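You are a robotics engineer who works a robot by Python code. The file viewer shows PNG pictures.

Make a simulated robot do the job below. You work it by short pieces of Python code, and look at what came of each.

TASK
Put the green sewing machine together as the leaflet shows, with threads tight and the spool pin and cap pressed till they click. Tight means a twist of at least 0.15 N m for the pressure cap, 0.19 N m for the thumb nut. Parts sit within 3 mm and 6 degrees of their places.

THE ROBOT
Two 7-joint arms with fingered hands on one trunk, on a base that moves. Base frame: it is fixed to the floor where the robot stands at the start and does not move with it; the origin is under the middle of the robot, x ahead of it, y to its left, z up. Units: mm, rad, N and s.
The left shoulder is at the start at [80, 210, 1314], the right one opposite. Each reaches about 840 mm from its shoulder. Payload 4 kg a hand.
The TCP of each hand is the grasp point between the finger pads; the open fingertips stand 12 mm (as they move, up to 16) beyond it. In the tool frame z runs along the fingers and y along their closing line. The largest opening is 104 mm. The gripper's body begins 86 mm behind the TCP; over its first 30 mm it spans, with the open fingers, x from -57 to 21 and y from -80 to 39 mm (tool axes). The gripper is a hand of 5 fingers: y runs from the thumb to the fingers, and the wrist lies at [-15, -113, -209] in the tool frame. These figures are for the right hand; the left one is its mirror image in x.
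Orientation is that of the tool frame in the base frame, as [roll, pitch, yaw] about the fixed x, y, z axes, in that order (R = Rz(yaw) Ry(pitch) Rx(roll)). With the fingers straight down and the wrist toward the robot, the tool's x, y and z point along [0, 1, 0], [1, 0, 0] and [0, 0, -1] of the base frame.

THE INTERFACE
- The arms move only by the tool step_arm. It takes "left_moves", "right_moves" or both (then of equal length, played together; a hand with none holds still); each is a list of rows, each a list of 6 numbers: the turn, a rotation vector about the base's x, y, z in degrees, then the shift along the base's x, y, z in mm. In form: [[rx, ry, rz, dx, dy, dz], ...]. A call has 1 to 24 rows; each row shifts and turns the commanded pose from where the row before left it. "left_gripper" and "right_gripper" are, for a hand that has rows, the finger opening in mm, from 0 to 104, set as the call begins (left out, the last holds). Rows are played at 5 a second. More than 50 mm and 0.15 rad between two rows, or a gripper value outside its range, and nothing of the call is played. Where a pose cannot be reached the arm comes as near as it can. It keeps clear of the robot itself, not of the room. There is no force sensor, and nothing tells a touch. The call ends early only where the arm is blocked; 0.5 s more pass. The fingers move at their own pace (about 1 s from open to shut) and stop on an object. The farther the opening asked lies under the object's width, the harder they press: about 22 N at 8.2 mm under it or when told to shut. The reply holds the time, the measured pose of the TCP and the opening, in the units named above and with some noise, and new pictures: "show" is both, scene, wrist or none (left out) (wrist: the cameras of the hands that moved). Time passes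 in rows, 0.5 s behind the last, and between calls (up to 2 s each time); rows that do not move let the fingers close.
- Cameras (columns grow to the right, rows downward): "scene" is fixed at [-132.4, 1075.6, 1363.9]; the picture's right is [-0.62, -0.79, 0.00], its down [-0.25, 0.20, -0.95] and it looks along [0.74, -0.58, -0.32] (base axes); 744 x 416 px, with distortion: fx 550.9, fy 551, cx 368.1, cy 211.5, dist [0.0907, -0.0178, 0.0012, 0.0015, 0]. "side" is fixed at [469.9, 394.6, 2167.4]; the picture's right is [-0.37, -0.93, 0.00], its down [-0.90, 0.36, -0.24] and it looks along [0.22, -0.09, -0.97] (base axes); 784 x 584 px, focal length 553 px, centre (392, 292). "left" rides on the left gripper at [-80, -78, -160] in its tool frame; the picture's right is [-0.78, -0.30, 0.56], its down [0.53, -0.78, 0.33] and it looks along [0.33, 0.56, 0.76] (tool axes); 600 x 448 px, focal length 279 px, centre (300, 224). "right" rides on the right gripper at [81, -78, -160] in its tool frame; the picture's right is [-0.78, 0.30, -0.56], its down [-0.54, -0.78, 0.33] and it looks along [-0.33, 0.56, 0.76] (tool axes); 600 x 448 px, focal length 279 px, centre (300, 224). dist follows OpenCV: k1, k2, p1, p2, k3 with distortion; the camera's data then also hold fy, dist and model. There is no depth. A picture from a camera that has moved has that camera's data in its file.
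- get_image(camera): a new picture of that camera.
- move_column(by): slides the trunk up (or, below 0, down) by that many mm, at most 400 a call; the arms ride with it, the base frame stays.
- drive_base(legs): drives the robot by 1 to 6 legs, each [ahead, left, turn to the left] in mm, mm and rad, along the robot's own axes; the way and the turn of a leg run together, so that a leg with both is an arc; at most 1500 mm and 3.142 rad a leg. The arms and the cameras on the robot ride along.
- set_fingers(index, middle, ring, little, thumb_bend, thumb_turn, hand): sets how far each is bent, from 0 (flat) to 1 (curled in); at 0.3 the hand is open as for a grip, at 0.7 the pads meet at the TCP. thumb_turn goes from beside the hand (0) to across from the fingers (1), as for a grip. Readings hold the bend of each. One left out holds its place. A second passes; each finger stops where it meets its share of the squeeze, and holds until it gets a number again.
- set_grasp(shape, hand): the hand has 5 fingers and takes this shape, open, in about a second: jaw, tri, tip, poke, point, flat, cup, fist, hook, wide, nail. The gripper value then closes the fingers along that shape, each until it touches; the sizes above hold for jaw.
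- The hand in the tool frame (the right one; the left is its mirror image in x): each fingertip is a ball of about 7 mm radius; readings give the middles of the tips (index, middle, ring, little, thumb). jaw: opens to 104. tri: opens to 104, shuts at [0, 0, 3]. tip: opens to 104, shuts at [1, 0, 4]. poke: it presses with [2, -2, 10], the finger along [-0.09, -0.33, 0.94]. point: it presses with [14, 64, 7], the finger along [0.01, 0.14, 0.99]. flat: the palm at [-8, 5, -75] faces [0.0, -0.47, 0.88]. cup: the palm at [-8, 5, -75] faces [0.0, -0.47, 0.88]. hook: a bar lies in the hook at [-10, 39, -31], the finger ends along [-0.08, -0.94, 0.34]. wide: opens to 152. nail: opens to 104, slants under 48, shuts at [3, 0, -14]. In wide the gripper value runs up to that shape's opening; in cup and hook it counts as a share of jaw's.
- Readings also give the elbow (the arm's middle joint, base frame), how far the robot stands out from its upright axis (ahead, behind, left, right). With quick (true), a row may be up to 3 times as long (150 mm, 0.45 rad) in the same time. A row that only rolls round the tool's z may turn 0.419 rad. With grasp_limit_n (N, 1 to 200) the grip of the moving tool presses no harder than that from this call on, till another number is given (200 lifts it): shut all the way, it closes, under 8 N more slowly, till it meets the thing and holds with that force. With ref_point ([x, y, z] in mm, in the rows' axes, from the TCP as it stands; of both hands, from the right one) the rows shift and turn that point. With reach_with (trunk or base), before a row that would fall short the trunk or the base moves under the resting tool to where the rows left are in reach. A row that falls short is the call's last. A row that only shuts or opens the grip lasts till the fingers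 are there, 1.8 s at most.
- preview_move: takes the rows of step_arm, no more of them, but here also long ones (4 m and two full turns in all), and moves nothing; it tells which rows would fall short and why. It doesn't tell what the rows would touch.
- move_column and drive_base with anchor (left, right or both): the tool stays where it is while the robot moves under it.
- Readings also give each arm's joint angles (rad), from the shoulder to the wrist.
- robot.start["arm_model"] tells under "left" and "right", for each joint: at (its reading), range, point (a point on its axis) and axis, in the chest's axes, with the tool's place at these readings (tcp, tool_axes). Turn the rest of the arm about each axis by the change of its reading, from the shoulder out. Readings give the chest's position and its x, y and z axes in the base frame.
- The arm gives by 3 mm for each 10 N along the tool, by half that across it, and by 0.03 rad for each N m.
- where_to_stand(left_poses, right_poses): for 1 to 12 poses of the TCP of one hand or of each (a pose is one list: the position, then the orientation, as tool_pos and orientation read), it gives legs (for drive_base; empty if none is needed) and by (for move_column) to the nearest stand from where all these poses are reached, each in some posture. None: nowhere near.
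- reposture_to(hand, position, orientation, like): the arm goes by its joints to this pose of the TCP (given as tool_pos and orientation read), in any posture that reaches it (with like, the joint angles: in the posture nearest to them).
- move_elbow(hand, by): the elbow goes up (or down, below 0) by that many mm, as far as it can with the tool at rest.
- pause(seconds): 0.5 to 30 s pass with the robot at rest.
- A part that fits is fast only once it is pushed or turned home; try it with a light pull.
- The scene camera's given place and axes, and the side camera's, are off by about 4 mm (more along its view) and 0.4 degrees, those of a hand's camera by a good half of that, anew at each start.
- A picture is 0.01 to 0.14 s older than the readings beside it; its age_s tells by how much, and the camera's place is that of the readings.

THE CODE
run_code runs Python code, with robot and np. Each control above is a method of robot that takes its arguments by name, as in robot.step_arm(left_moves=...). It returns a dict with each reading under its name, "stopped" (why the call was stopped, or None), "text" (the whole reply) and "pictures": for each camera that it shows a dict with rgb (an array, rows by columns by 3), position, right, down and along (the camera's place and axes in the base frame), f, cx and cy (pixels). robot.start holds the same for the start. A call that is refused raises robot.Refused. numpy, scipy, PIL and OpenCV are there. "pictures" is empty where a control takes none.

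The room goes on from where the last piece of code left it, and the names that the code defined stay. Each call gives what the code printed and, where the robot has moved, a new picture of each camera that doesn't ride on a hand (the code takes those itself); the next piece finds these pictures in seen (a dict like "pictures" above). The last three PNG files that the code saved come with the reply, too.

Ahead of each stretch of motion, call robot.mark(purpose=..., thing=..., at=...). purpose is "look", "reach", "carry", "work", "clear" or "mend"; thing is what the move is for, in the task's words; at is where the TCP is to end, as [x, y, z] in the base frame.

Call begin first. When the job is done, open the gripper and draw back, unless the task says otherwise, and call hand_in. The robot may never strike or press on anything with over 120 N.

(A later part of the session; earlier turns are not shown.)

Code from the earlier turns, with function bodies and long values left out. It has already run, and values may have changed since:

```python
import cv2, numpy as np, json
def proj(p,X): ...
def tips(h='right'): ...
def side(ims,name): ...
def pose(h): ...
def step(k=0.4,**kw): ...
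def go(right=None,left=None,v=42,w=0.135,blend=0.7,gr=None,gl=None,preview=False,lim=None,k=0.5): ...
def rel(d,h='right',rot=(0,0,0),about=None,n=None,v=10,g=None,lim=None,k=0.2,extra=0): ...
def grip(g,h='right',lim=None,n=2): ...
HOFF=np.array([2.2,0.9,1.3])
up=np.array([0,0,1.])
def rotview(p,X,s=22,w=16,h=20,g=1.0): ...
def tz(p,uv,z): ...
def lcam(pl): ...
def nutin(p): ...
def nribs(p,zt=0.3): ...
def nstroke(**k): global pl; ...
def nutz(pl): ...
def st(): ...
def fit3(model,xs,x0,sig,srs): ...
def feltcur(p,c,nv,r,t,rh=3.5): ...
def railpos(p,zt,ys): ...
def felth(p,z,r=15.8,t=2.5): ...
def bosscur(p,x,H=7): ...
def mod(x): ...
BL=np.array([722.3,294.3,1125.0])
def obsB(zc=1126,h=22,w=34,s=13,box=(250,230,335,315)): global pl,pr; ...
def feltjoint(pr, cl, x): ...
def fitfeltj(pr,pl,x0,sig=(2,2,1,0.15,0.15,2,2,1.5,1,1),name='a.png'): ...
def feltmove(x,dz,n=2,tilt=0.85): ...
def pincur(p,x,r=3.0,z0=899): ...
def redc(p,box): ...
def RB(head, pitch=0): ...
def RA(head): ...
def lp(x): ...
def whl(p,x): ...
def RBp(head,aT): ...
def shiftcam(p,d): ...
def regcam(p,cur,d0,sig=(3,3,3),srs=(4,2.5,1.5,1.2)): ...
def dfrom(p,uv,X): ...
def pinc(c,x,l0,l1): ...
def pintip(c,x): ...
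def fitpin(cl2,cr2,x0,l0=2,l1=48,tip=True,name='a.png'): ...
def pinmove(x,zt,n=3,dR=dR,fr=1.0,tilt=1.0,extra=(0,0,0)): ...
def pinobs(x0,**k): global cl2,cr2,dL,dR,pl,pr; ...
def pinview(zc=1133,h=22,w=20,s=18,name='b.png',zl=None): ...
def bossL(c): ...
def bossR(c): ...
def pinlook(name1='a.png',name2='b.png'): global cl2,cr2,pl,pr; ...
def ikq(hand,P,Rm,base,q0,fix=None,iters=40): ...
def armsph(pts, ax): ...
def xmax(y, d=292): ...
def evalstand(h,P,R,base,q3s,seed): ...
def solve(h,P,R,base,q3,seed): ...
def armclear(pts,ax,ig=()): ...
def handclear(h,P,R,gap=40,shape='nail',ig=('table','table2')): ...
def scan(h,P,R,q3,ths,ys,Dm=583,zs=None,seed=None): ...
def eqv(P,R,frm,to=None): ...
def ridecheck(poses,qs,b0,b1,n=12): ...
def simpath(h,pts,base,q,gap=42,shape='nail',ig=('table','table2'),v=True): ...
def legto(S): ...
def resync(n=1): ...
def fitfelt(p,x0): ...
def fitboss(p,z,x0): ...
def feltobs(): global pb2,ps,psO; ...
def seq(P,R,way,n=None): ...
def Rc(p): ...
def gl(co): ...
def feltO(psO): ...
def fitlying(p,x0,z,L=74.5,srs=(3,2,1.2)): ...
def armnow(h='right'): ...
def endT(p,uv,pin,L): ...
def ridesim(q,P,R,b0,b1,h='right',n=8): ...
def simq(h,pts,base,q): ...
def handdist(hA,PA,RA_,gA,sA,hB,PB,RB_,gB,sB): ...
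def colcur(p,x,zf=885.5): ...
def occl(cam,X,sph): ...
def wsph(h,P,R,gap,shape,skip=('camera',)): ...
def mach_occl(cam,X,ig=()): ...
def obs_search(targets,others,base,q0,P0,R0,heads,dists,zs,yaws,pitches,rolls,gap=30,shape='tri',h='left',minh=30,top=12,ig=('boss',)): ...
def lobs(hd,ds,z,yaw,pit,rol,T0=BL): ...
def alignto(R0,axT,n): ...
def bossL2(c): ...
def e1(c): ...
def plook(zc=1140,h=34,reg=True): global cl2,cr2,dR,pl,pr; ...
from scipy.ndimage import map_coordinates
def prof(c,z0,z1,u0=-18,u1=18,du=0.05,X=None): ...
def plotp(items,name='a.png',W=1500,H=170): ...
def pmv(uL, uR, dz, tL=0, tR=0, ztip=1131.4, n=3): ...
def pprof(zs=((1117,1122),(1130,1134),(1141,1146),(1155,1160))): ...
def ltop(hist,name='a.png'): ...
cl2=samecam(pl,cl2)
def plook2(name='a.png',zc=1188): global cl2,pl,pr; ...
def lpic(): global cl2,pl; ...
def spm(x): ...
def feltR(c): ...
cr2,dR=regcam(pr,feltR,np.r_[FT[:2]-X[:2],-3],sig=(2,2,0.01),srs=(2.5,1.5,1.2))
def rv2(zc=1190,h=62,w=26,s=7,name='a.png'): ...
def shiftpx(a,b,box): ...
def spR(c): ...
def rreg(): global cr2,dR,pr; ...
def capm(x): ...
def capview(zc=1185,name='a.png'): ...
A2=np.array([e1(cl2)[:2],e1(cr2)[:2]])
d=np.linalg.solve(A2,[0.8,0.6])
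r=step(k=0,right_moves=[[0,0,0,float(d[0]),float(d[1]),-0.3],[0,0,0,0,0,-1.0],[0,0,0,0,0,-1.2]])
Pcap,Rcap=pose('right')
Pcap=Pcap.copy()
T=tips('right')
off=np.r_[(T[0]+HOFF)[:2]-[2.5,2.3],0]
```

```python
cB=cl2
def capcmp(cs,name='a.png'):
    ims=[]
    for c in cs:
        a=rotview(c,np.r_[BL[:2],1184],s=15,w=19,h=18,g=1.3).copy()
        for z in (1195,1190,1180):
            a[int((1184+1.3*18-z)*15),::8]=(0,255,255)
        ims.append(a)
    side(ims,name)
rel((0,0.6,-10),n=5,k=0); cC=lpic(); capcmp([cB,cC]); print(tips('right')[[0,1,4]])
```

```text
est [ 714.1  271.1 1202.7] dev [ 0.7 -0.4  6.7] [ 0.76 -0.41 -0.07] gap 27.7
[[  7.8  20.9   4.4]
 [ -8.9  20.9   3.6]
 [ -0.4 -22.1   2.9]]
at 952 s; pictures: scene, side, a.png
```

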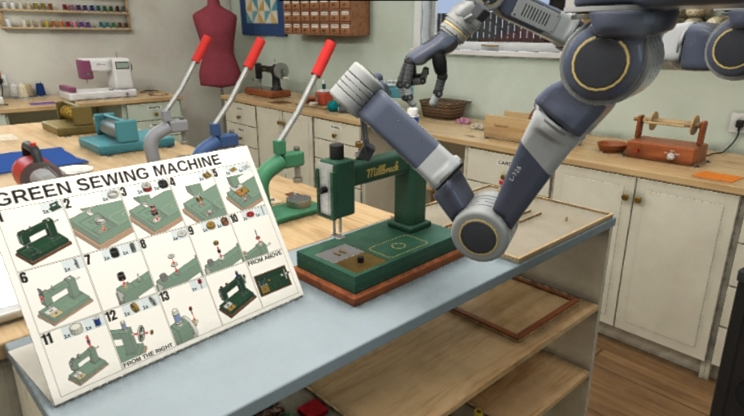

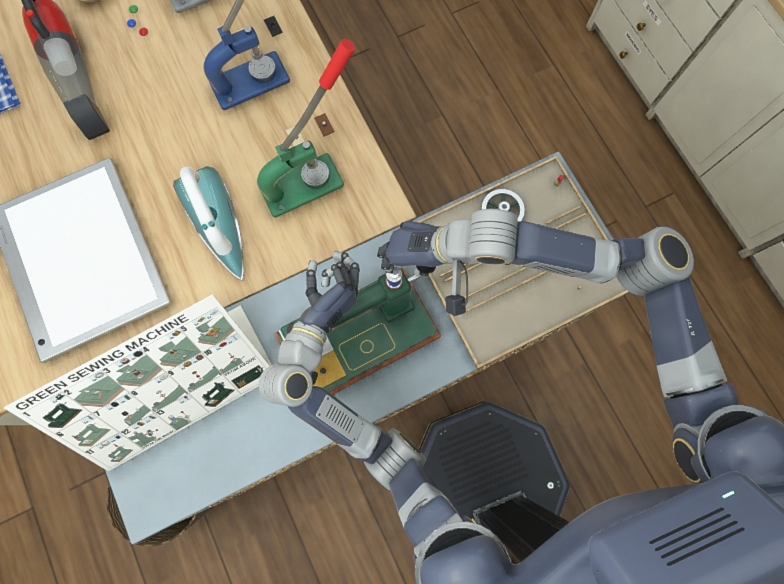

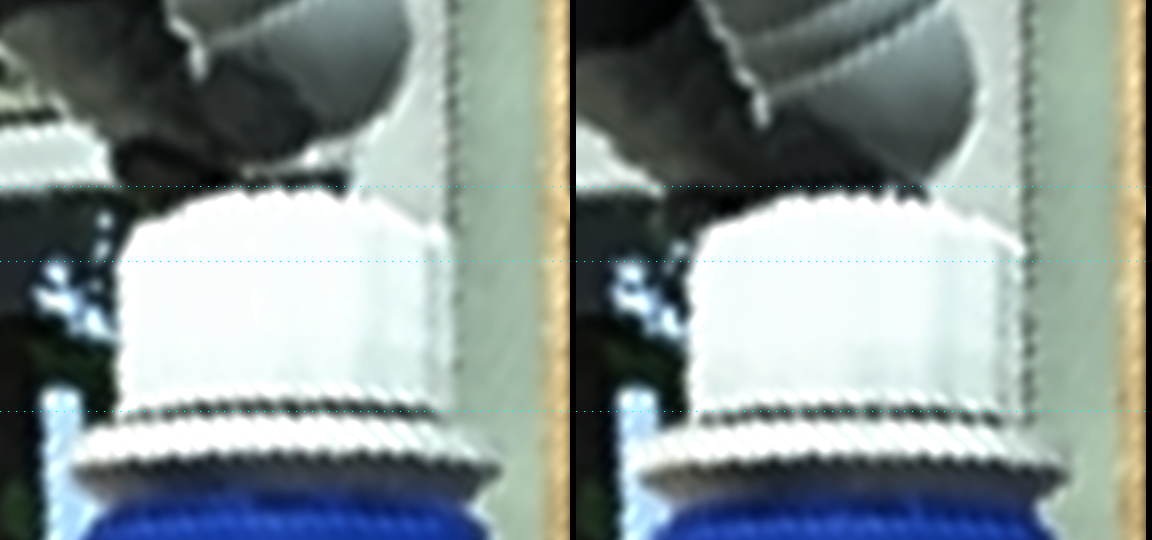

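```python
rel((0,0,-4),n=3,k=0); cD=lpic(); capcmp([cB,cC,cD]); print(tips('right')[[0,1,4]])
```

```text
est [ 714.1  271.1 1198.7] dev [ 0.9  0.3 10.6] [ 1.18 -0.75 -0.16] gap 28.1
[[  8.7  20.    4.2]
 [ -8.9  20.9   3.6]
 [ -0.4 -22.1   2.9]]
at 953 s; pictures: scene, side, a.png
```

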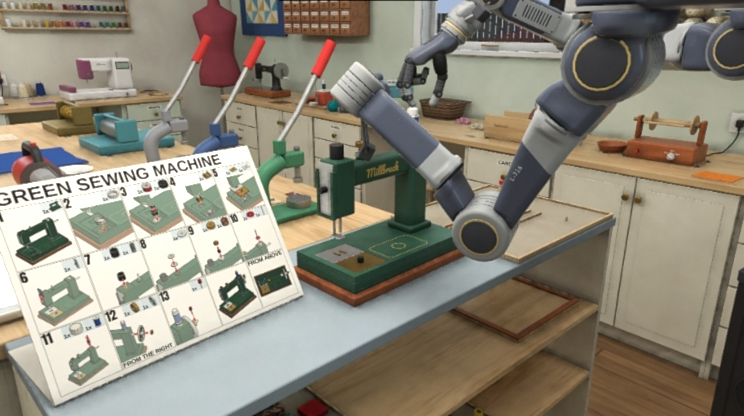

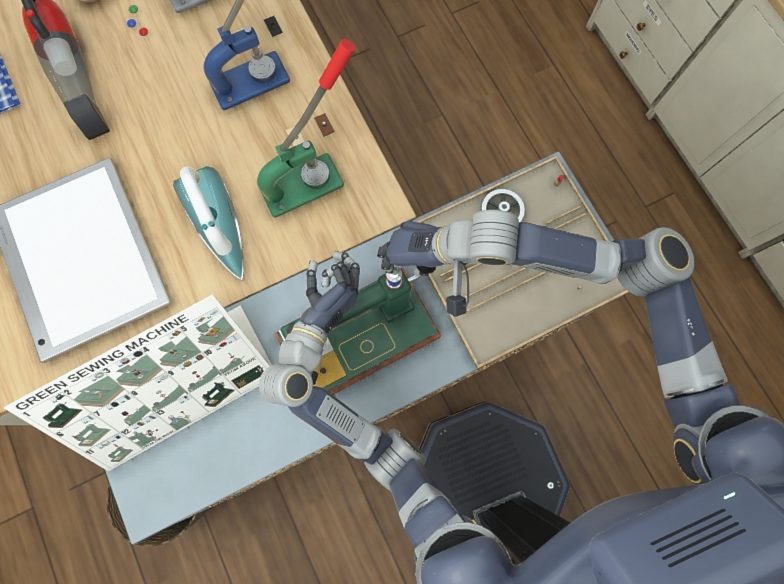

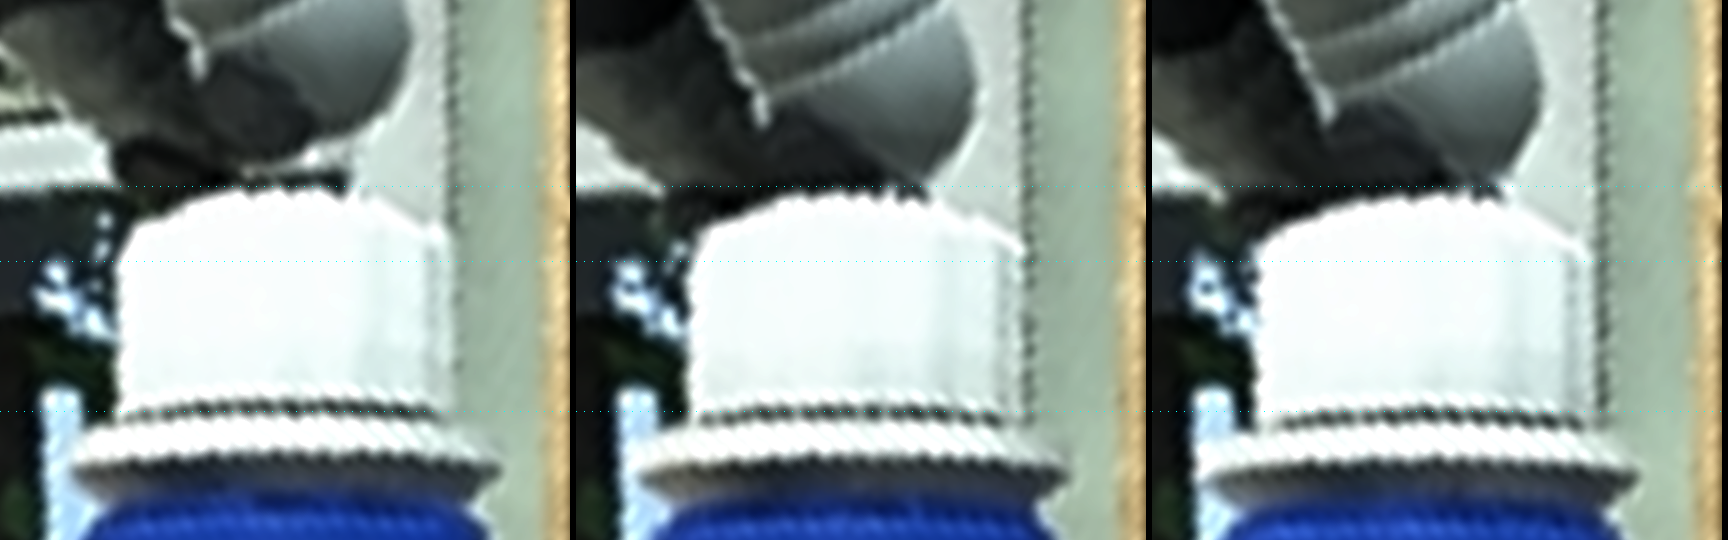

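```python
P_,R_=pose('right')
robot.mark(purpose='work',thing='white spool cap (light pull)',at=[float(x) for x in Pcap])
go(right=[(np.r_[P_[:2],1214],R_),(np.r_[Pcap[:2],1213.5],R_),(Pcap+[0,0,1.0],R_,8)],v=12,blend=0.3,k=0)
grip(10,lim=8,n=4); cE=lpic()
rel((0,0,4),n=3,k=0); cF=lpic(); capcmp([cE,cF])
```

```text
right n 6 at [ 719.6  289.4 1197.5] err [ 0.5 -1.4  0.7] [-0.23 -0.04 -0.08] gap 29.2 q [ 0.04  1.57 -1.21  1.18  1.33 -1.27  0.15] elb [ 557.  -72. 1305.]
gap 16.2 tips [8.8, 15.2, 3.9] [0.4, -14.1, 3.2] dev [0.6 0.2 0. ]
est [ 719.1  290.8 1200.8] dev [ 1.2 -0.1  0. ] [-0.21 -0.02  0.02] gap 16.2
at 958 s; pictures: scene, side, a.png
```

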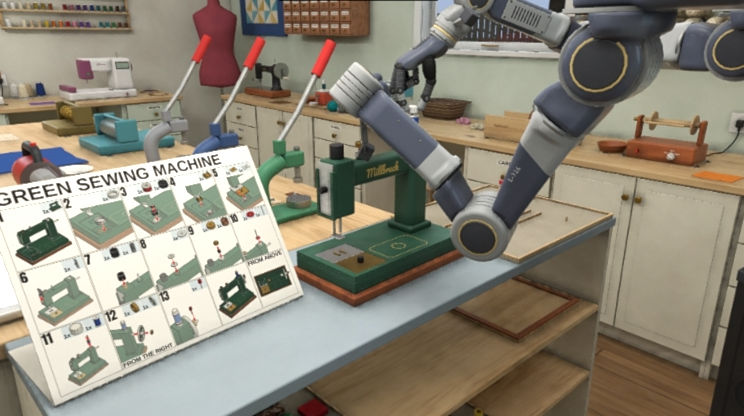

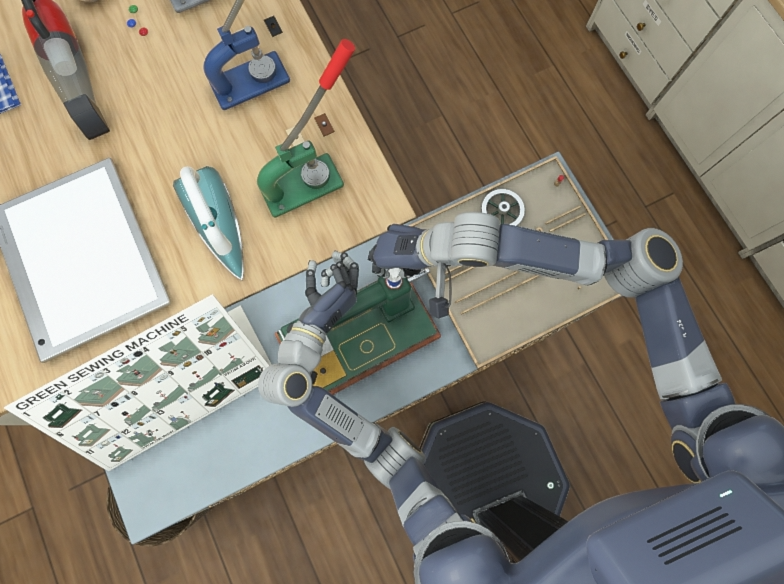

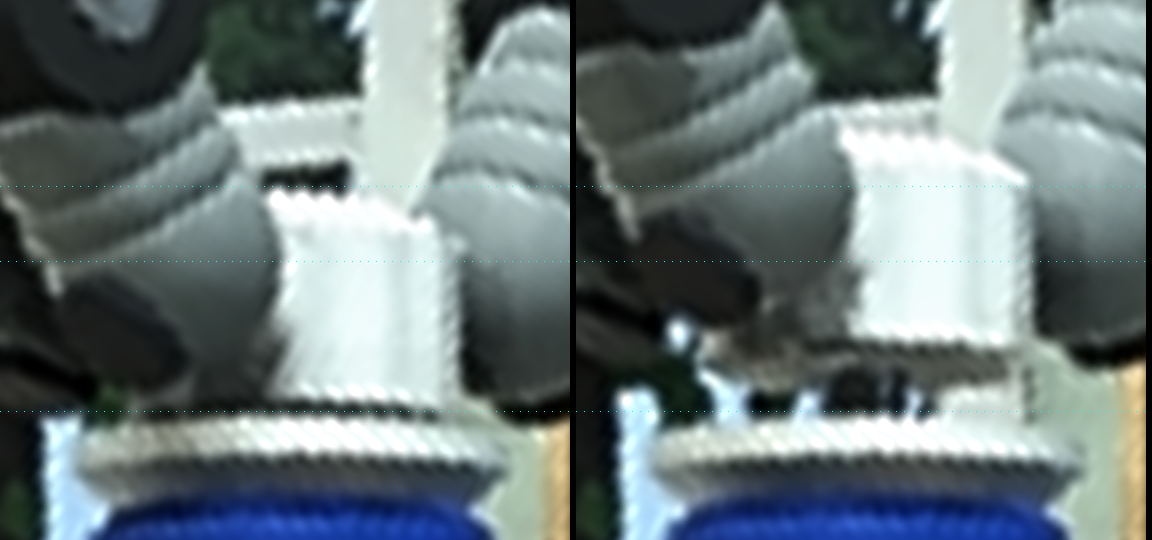

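```python
robot.mark(purpose='mend',thing='white spool cap',at=[719.1,290.8,1195])
rel((0,0,7.5),n=3,k=0,g=10,lim=14)
lpic(); rreg(); capview(); print(tips('right')[[0,1,4]])
```

```text
est [ 719.1  290.8 1208.3] dev [ 2.  -1.3 -0.7] [-0.15 -0.09 -0.02] gap 15.5
[ 5.41 -1.86 -3.89] (27, 0.18)
[[  9.2  13.6   3.5]
 [ -8.6  15.1   4. ]
 [ -0.7 -14.2   2.2]]
at 959 s; pictures: scene, side, a.png
```

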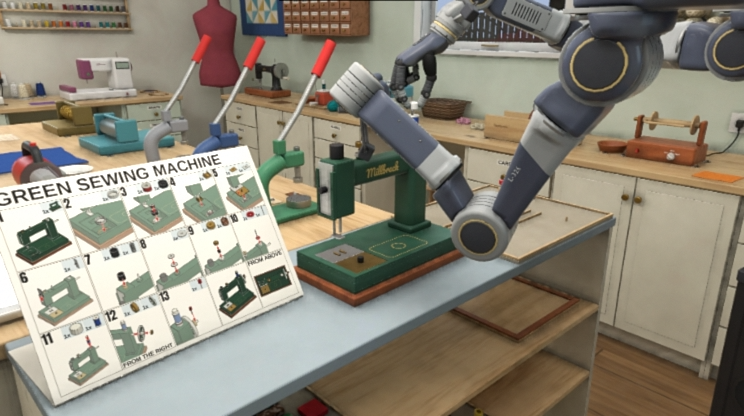

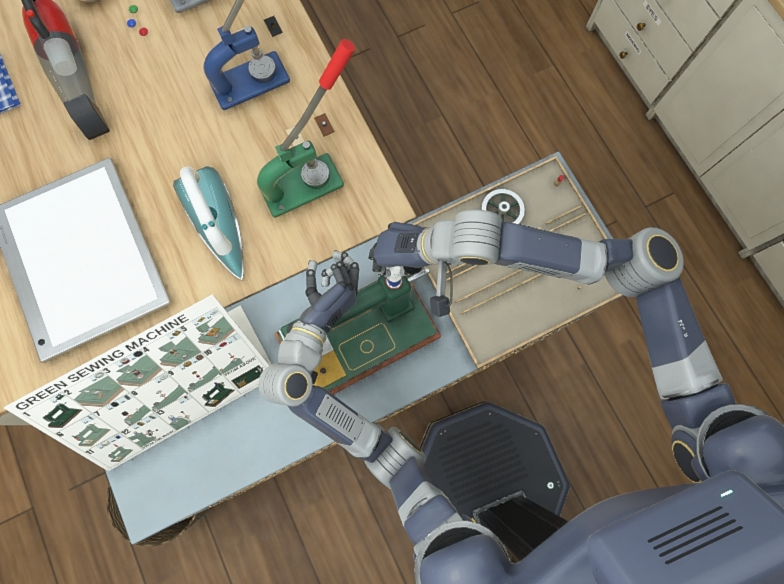

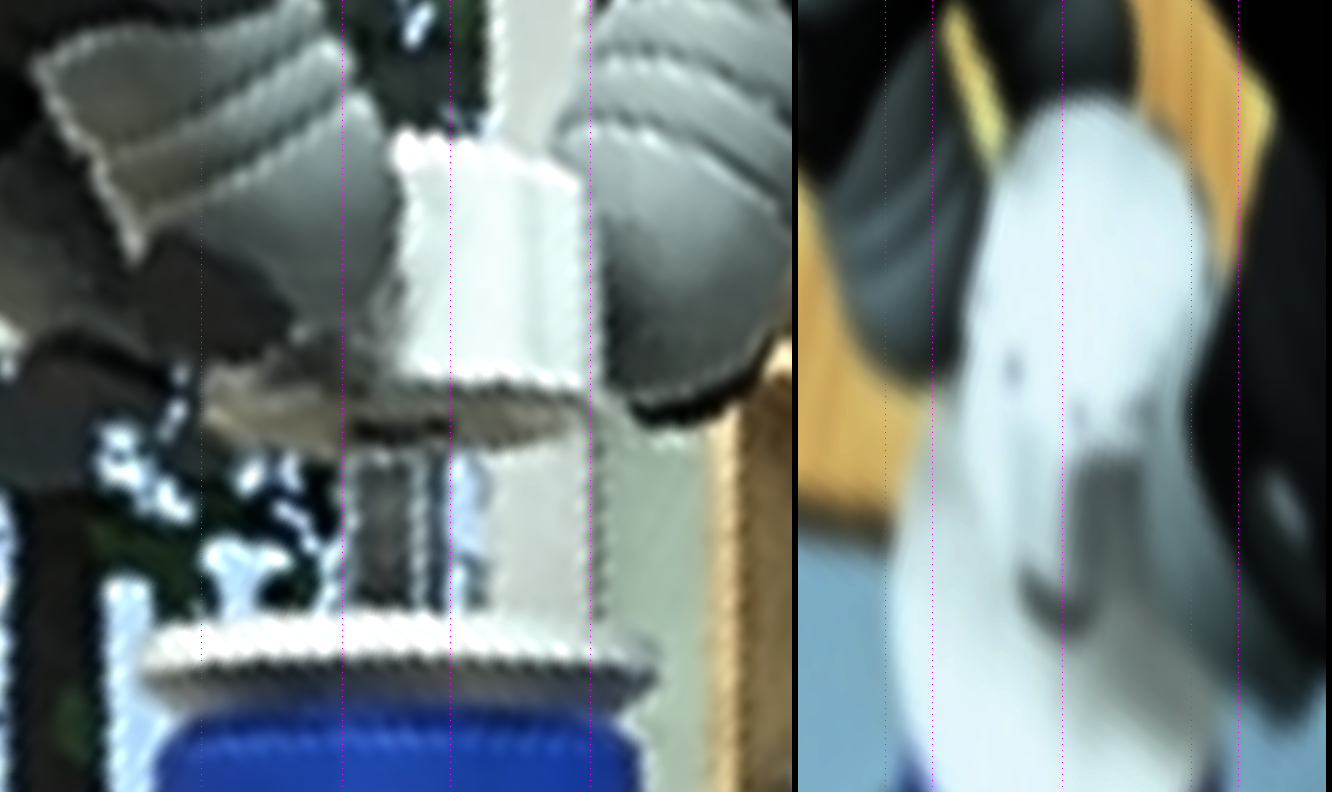

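```python
pmv(-0.1,-2.3,0,ztip=1190,n=2)
lpic(); rreg(); capview()
```

```text
shift [-1.02  2.13  0.  ] tip from tcp [ -2.2   5.4 -14.4]
est [ 718.1  292.9 1208.3] dev [ 2.  -1.1 -0.2] [-0.17 -0.12 -0.03] gap 15.5
[ 5.79 -1.09 -4.04] (27, 0.18)
at 960 s; pictures: scene, side, a.png
```

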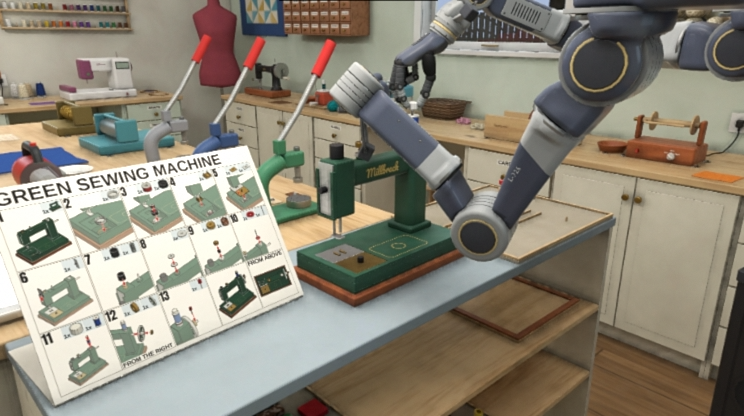

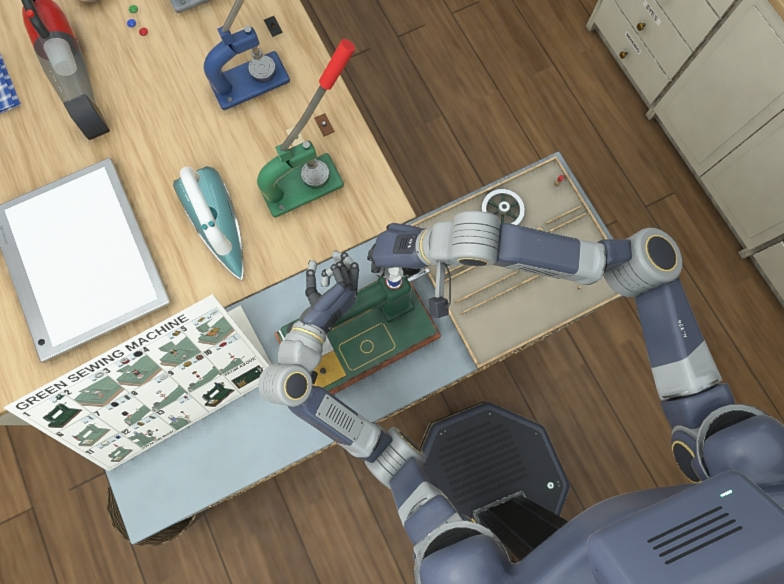

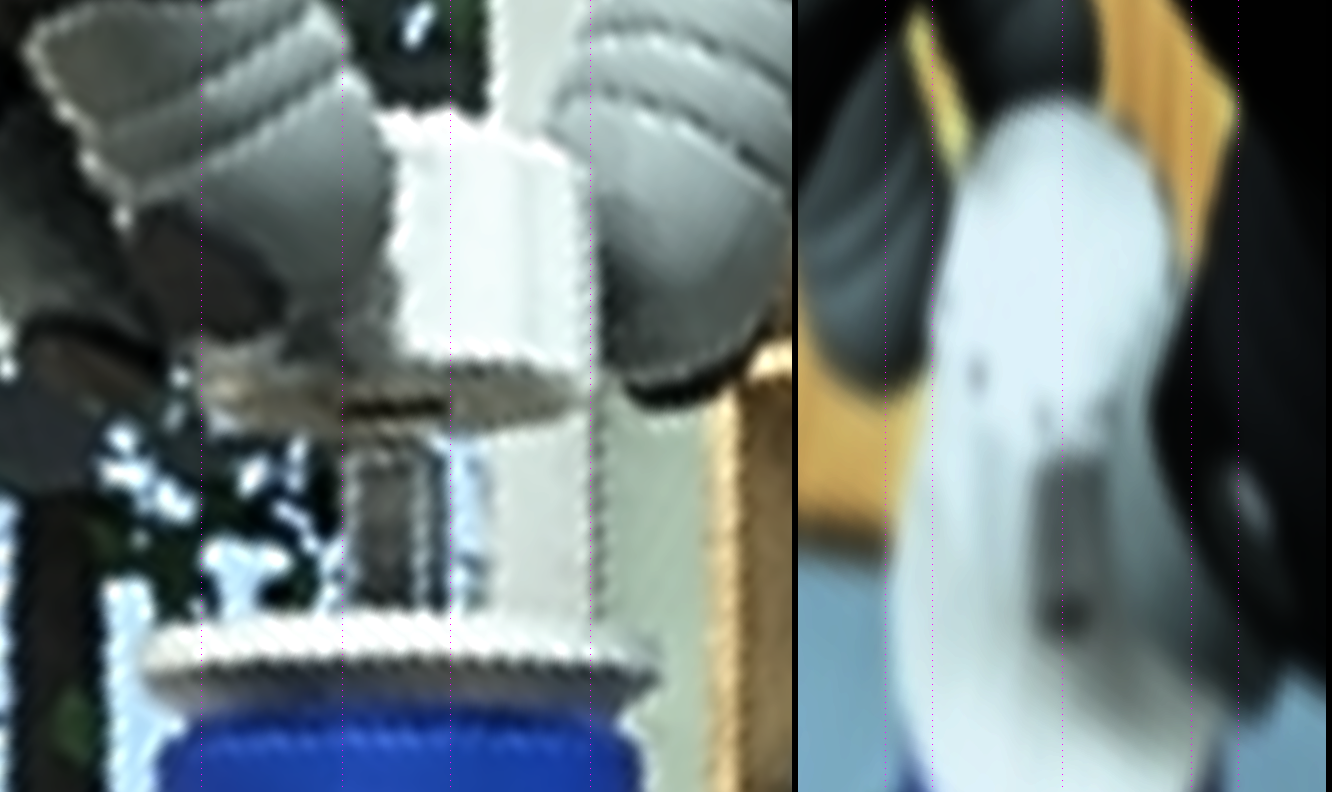

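```python
pmv(0.4,0.6,-6,ztip=1190,n=4)
lpic(); rreg(); capview()
```

```text
shift [-0.12 -0.63 -6.  ] tip from tcp [ -1.6   2.5 -14.2]
est [ 718.   292.3 1202.3] dev [ 1.5 -0.6  0.2] [-0.16 -0.07 -0.09] gap 15.5
[ 6.16 -1.37 -4.11] (27, 0.31)
at 961 s; pictures: scene, side, a.png
```

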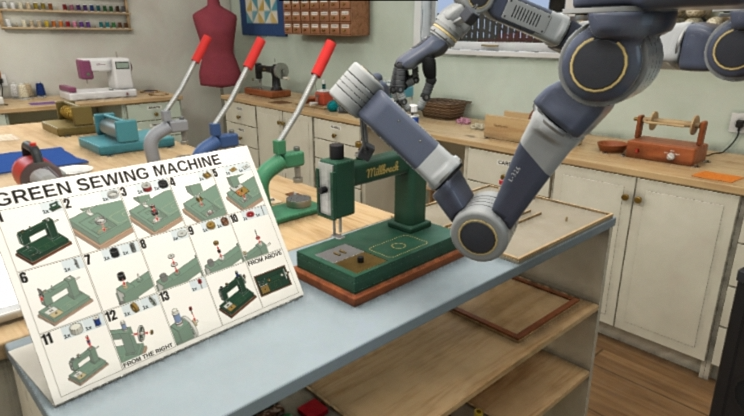

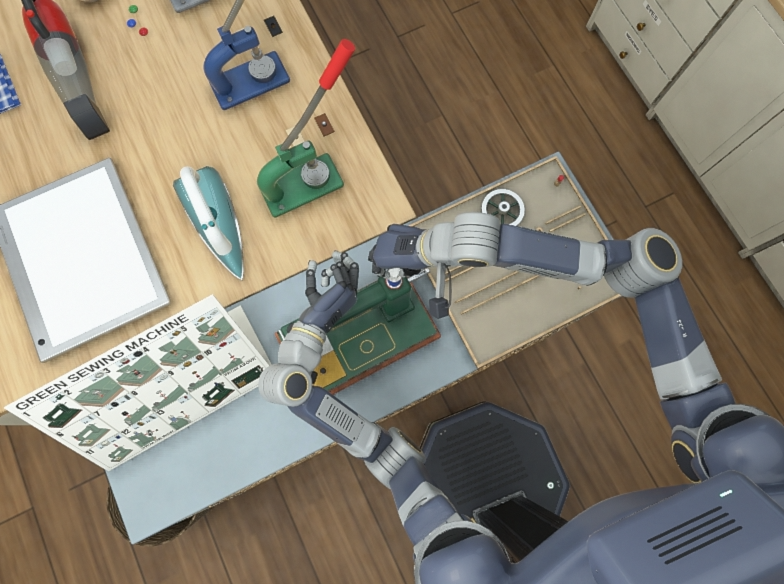

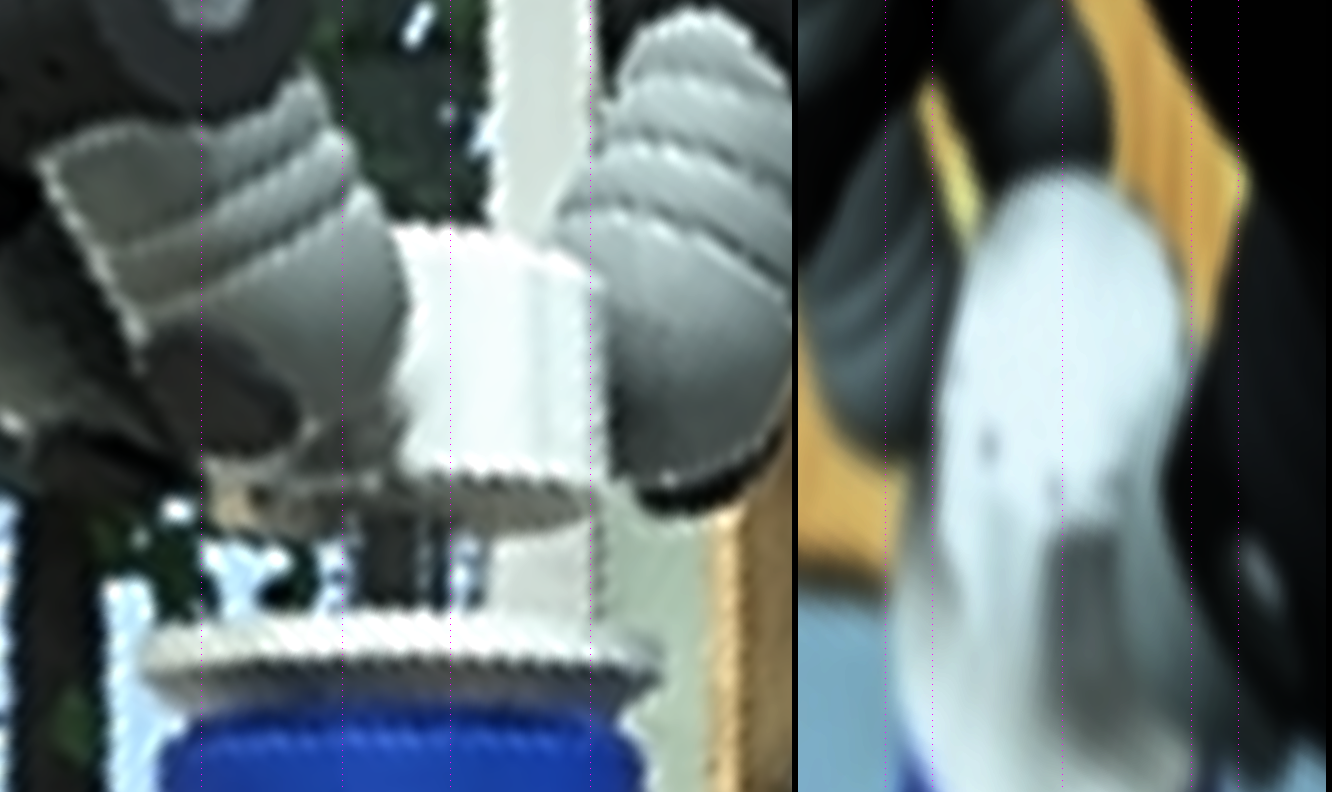

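```python
def vprof(c,u0=2,u1=6,z0=1172,z1=1200,dz=0.05):
    e=e1(c); zs=np.arange(z0,z1,dz); us=np.linspace(u0,u1,14)
    pts=(np.r_[BL[:2],0][None,None,:]+us[:,None,None]*e+zs[None,:,None]*up).reshape(-1,3)
    q=proj(c,pts)-0.5; g=c['f32']
    v=np.stack([map_coordinates(g[...,k],[q[:,1],q[:,0]],order=3,mode='nearest') for k in range(3)],-1).reshape(len(us),len(zs),3).mean(0)
    return zs-1186,v
rec=[('free',cB),('22N',cC),('35N',cD),('regrip',cE)]
pmv(-0.4,-0.2,-6.5,ztip=1185,n=4); rec.append(('a %.1f'%step.dev[2],lpic()))
rel((0,0,-3),n=2,k=0); rec.append(('b %.1f'%step.dev[2],lpic()))
rel((0,0,-3),n=2,k=0); rec.append(('c %.1f'%step.dev[2],lpic()))
plotp([(*vprof(c),l) for l,c in rec],'b.png',H=120); capcmp([c for l,c in rec[-3:]])
```

```text
shift [ 0.31  0.27 -6.5 ] tip from tcp [ -1.8   3.4 -13.2]
est [ 718.3  292.6 1195.8] dev [ 2.  -1.   0.8] [-0.23 -0.17 -0.15] gap 15.5
est [ 718.3  292.6 1192.8] dev [-0.3 -1.1  3. ] [-0.13 -0.18  0.01] gap 15.5
est [ 718.3  292.6 1189.8] dev [ 0.6 -0.3  5.5] [-0.03 -0.23  0.03] gap 15.7
at 963 s; pictures: scene, side, b.png, a.png
```

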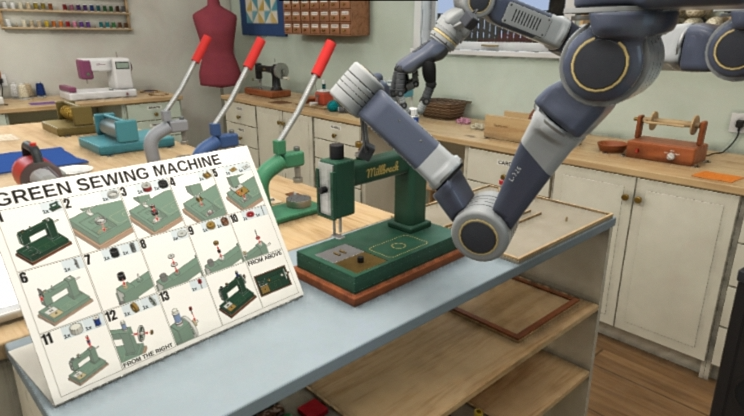

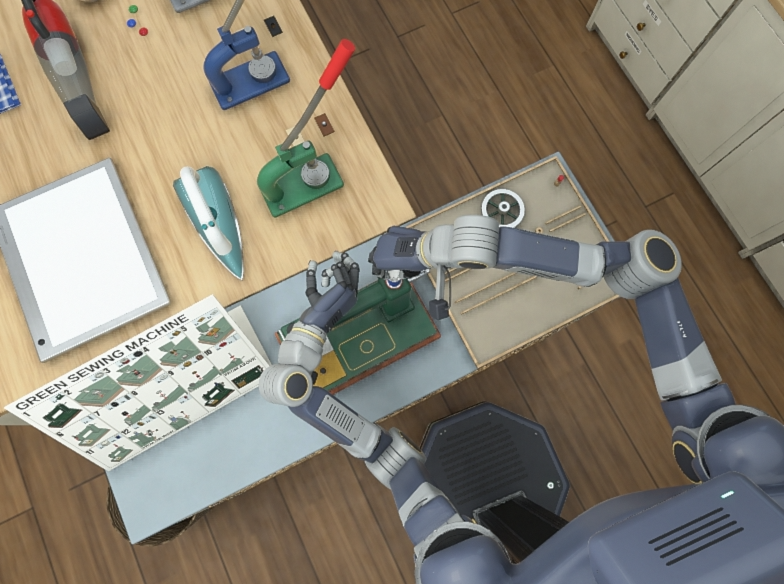

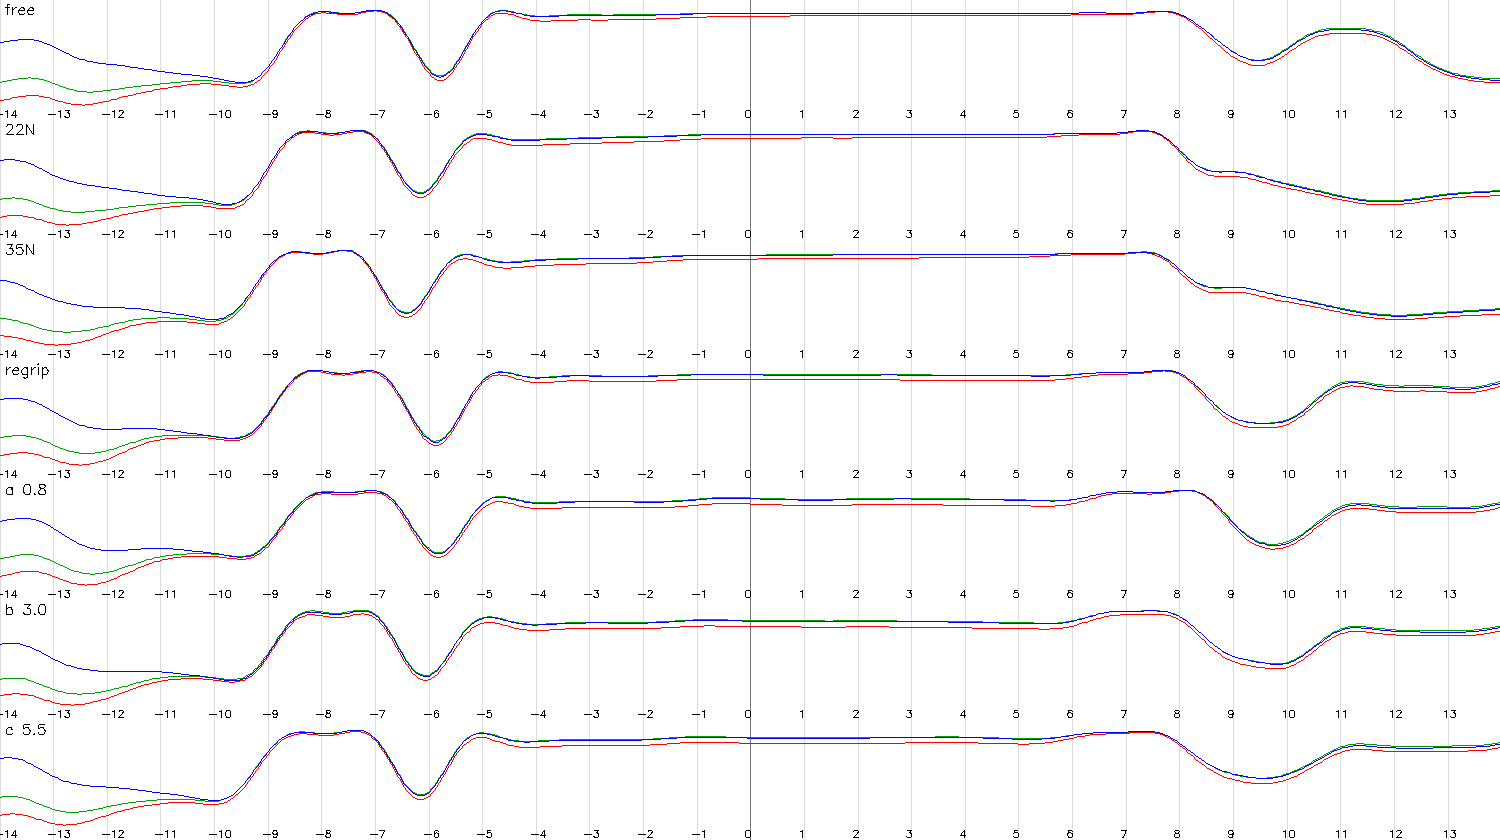

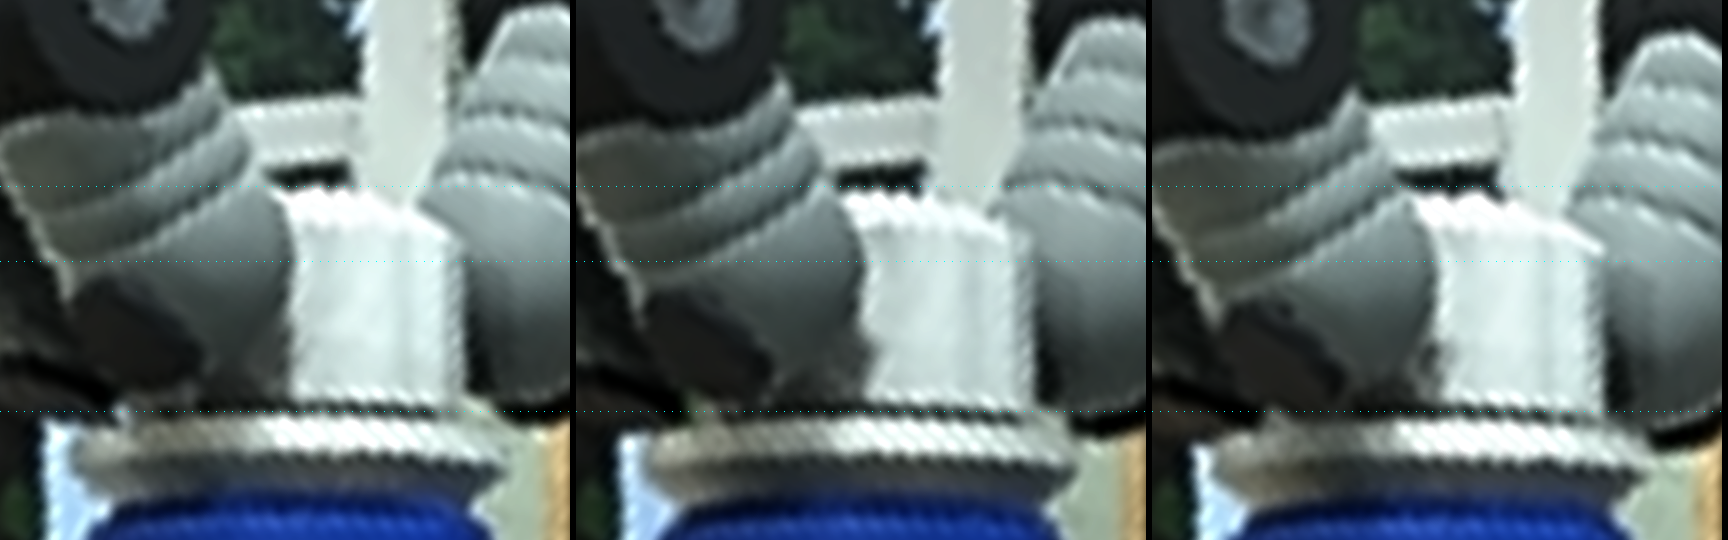

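```python
def vsh(c0,c1,z0,z1,u0=-6,u1=6):
    z,a=vprof(c0,u0,u1,z0,z1); out=[]
    for s in np.arange(-1.5,1.51,0.05):
        _,b_=vprof(c1,u0,u1,z0+s,z1+s); n=min(len(a),len(b_)); A=np.diff(a[:n].mean(1)); B=np.diff(b_[:n].mean(1)); out.append(((A*B).sum()/np.sqrt((A*A).sum()*(B*B).sum()),s))
    return round(max(out)[1],2)
for l,c in rec[1:]:
    print(l,'boss',vsh(cB,c,1108,1120),'felt',vsh(cB,c,1121,1127),'spool low',vsh(cB,c,1128,1136),'spool top',vsh(cB,c,1172,1178.5,2,6),'gap',vsh(cB,c,1178.5,1183,2,6))
side([rotview(c,np.r_[BL[:2],1123],s=16,w=20,h=14,g=1.0) for c in (cB,cD)],'a.png')
```

```text
22N boss -0.25 felt -0.25 spool low -0.3 spool top -0.25 gap -0.35
35N boss -0.45 felt -0.45 spool low -0.55 spool top -0.5 gap -0.65
regrip boss 0.0 felt -0.05 spool low -0.1 spool top -0.15 gap -0.1
a 0.8 boss 0.0 felt 0.0 spool low -0.05 spool top 0.05 gap -0.05
b 3.0 boss -0.05 felt -0.1 spool low -0.2 spool top -0.15 gap -0.25
c 5.5 boss -0.25 felt -0.3 spool low -0.35 spool top -0.45 gap -0.35
at 963 s; pictures: a.png
```

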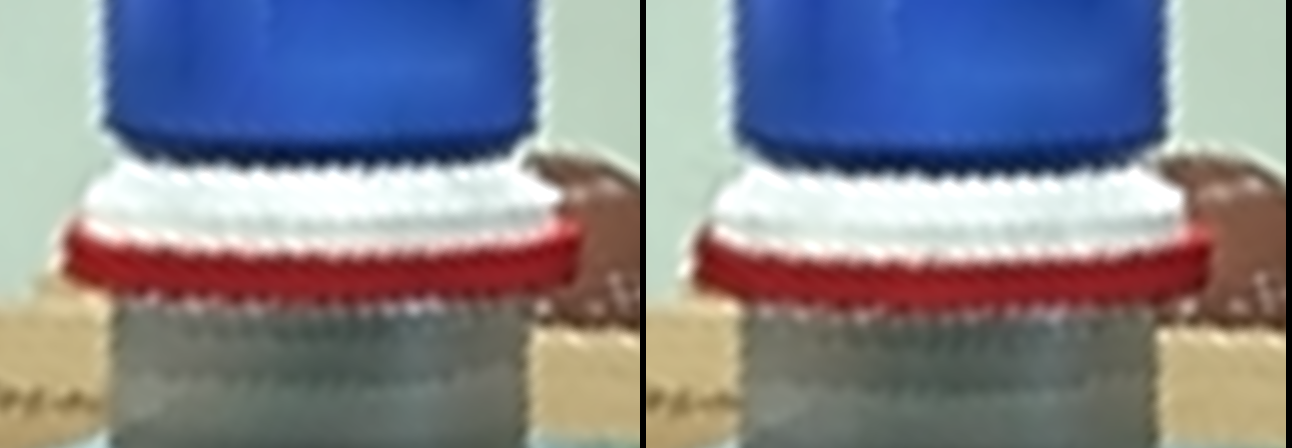

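```python
robot.mark(purpose='work',thing='white spool cap (light pull)',at=[718.3,292.6,1198])
rel((0,0,5.2),n=2,k=0,g=10,lim=4,extra=2); c1=lpic()
rel((0,0,2.8),n=3,k=0); c2=lpic(); capcmp([c1,c2])
for c in (c1,c2): print('boss',vsh(cB,c,1108,1120),'gap',vsh(cB,c,1178.5,1183,2,6))
```

```text
est [ 718.3  292.6 1195. ] dev [1.1 0.3 0.4] [-0.15 -0.1   0.01] gap 15.3
est [ 718.3  292.6 1197.8] dev [ 1.1  0.3 -1. ] [-0.25 -0.09 -0.06] gap 15.1
boss -0.2 gap -0.35
boss 0.1 gap 0.15
at 965 s; pictures: scene, side, a.png
```

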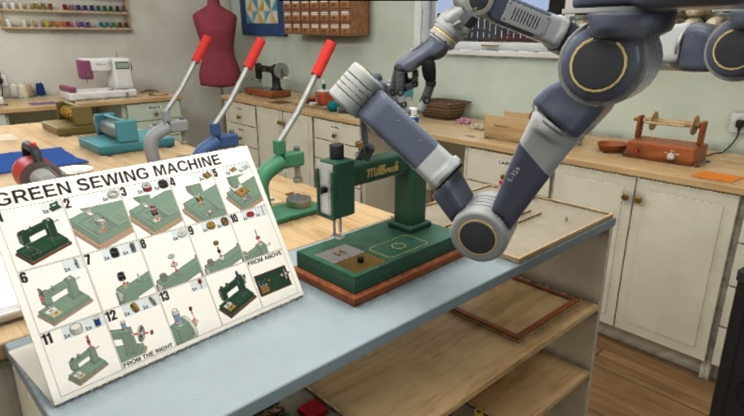

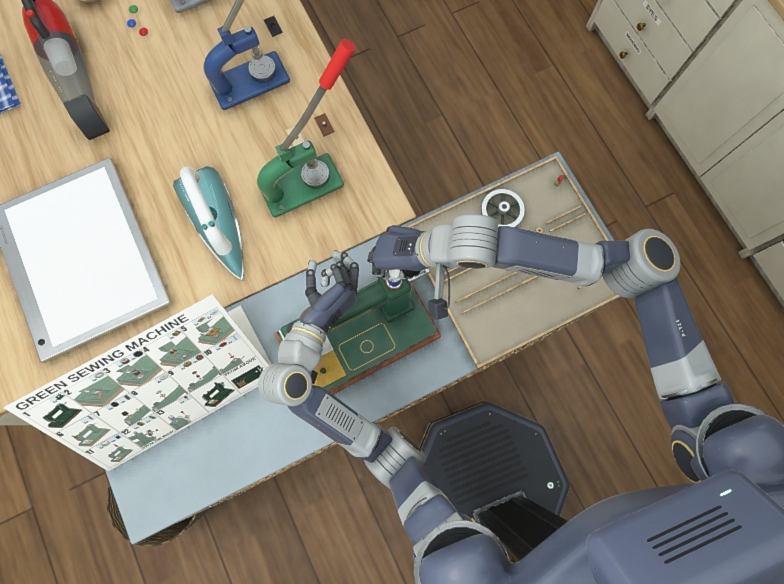

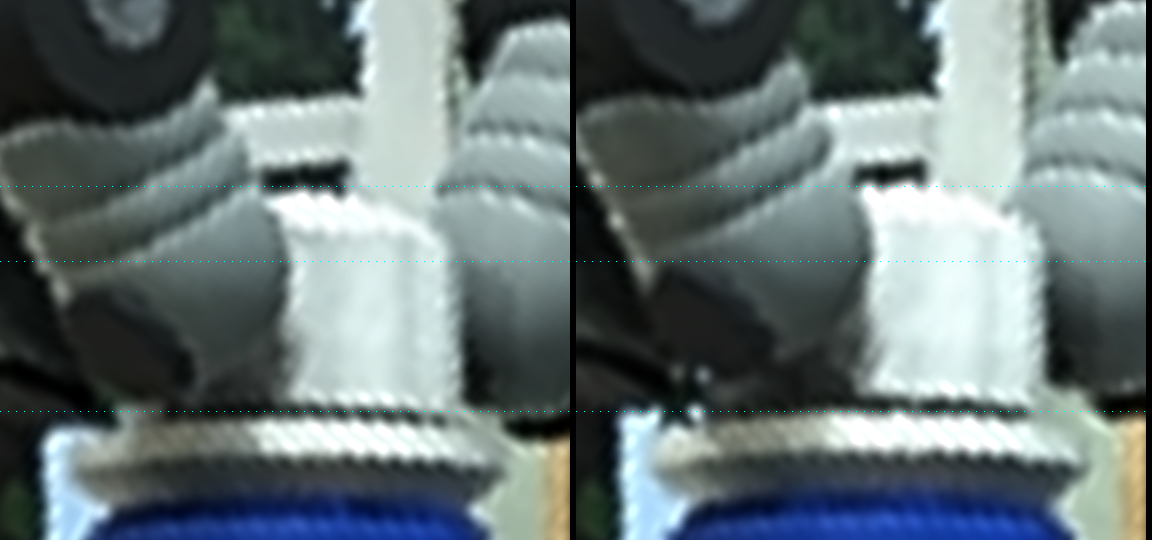

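```python
A2=np.array([e1(cl2)[:2],e1(cr2)[:2]]); d=np.linalg.solve(A2,[-0.7,0.0])
r=step(k=0,right_moves=[[0,0,0,float(d[0]),float(d[1]),0],[0,0,0,0,0,0.8],[0,0,0,0,0,0.9],[0,0,0,0,0,0.9]],right_gripper=10,grasp_limit_n=8); print(step.dev,r['right_finger_gap'])
c3=lpic(); capcmp([c1,c2,c3]); print('boss',vsh(cB,c3,1108,1120),'gap',vsh(cB,c3,1178.5,1183,2,6))
```

```text
[ 0.241 -0.837 -0.598] 15.2
boss 0.05 gap -0.05
at 967 s; pictures: scene, side, a.png
```

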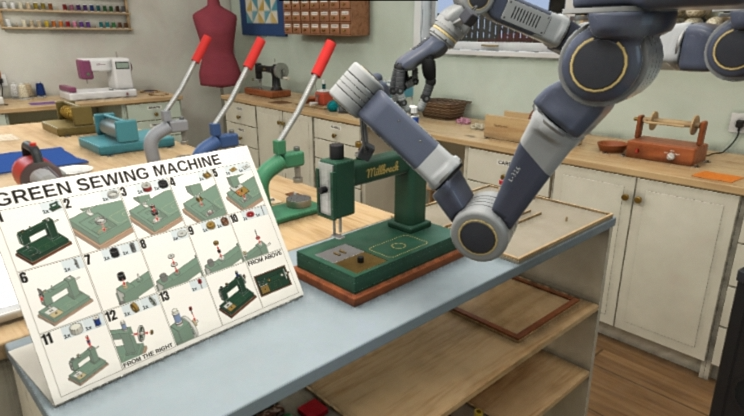

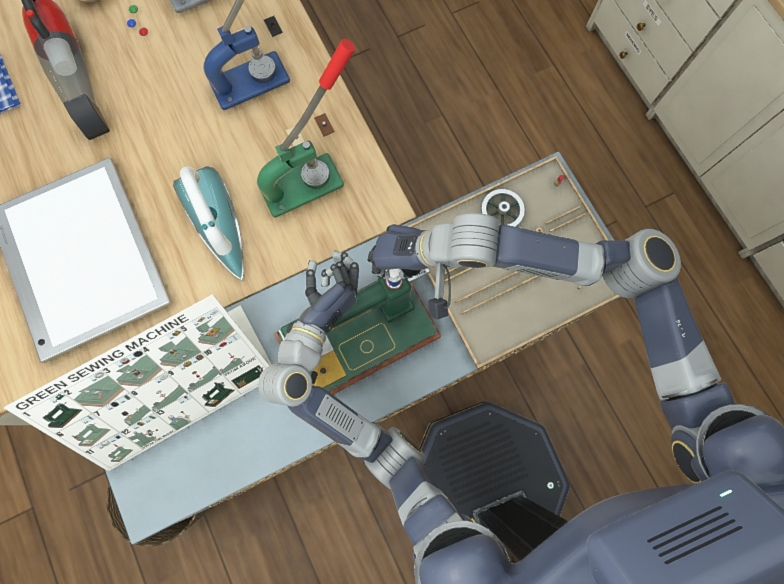

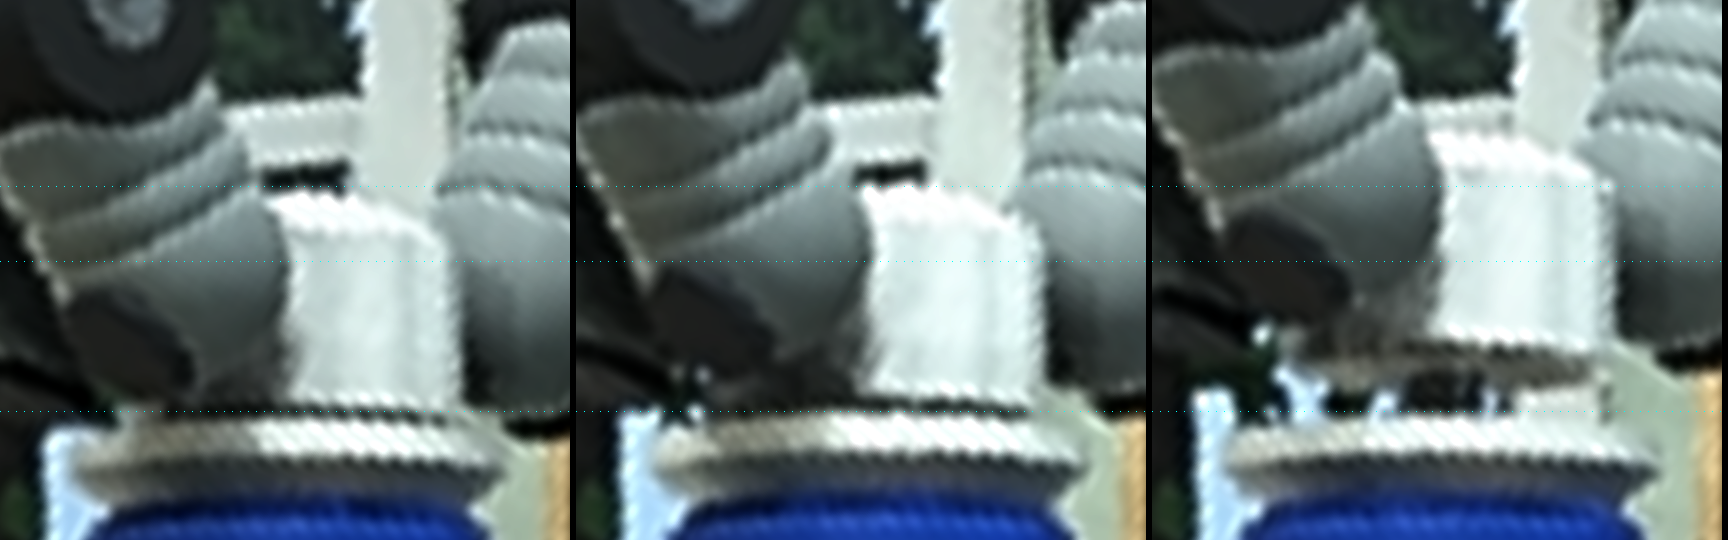

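```python
robot.mark(purpose='mend',thing='white spool cap',at=[714.1,271.1,1200])
Pcap2,Rcap=pose('right'); Pcap2=Pcap2.copy()
grip(29,lim=200,n=1); c4=lpic()
capcmp([cB,c3,c4]); plotp([(*vprof(c),l) for l,c in (('first rest',cB),('held up',c3),('let go',c4))],'b.png',H=140)
```

```text
gap 28.4 tips [9.1, 21.8, 4.3] [-0.5, -21.9, 2.3] dev [ 0.1 -1.  -0.7]
at 968 s; pictures: scene, side, a.png, b.png
```

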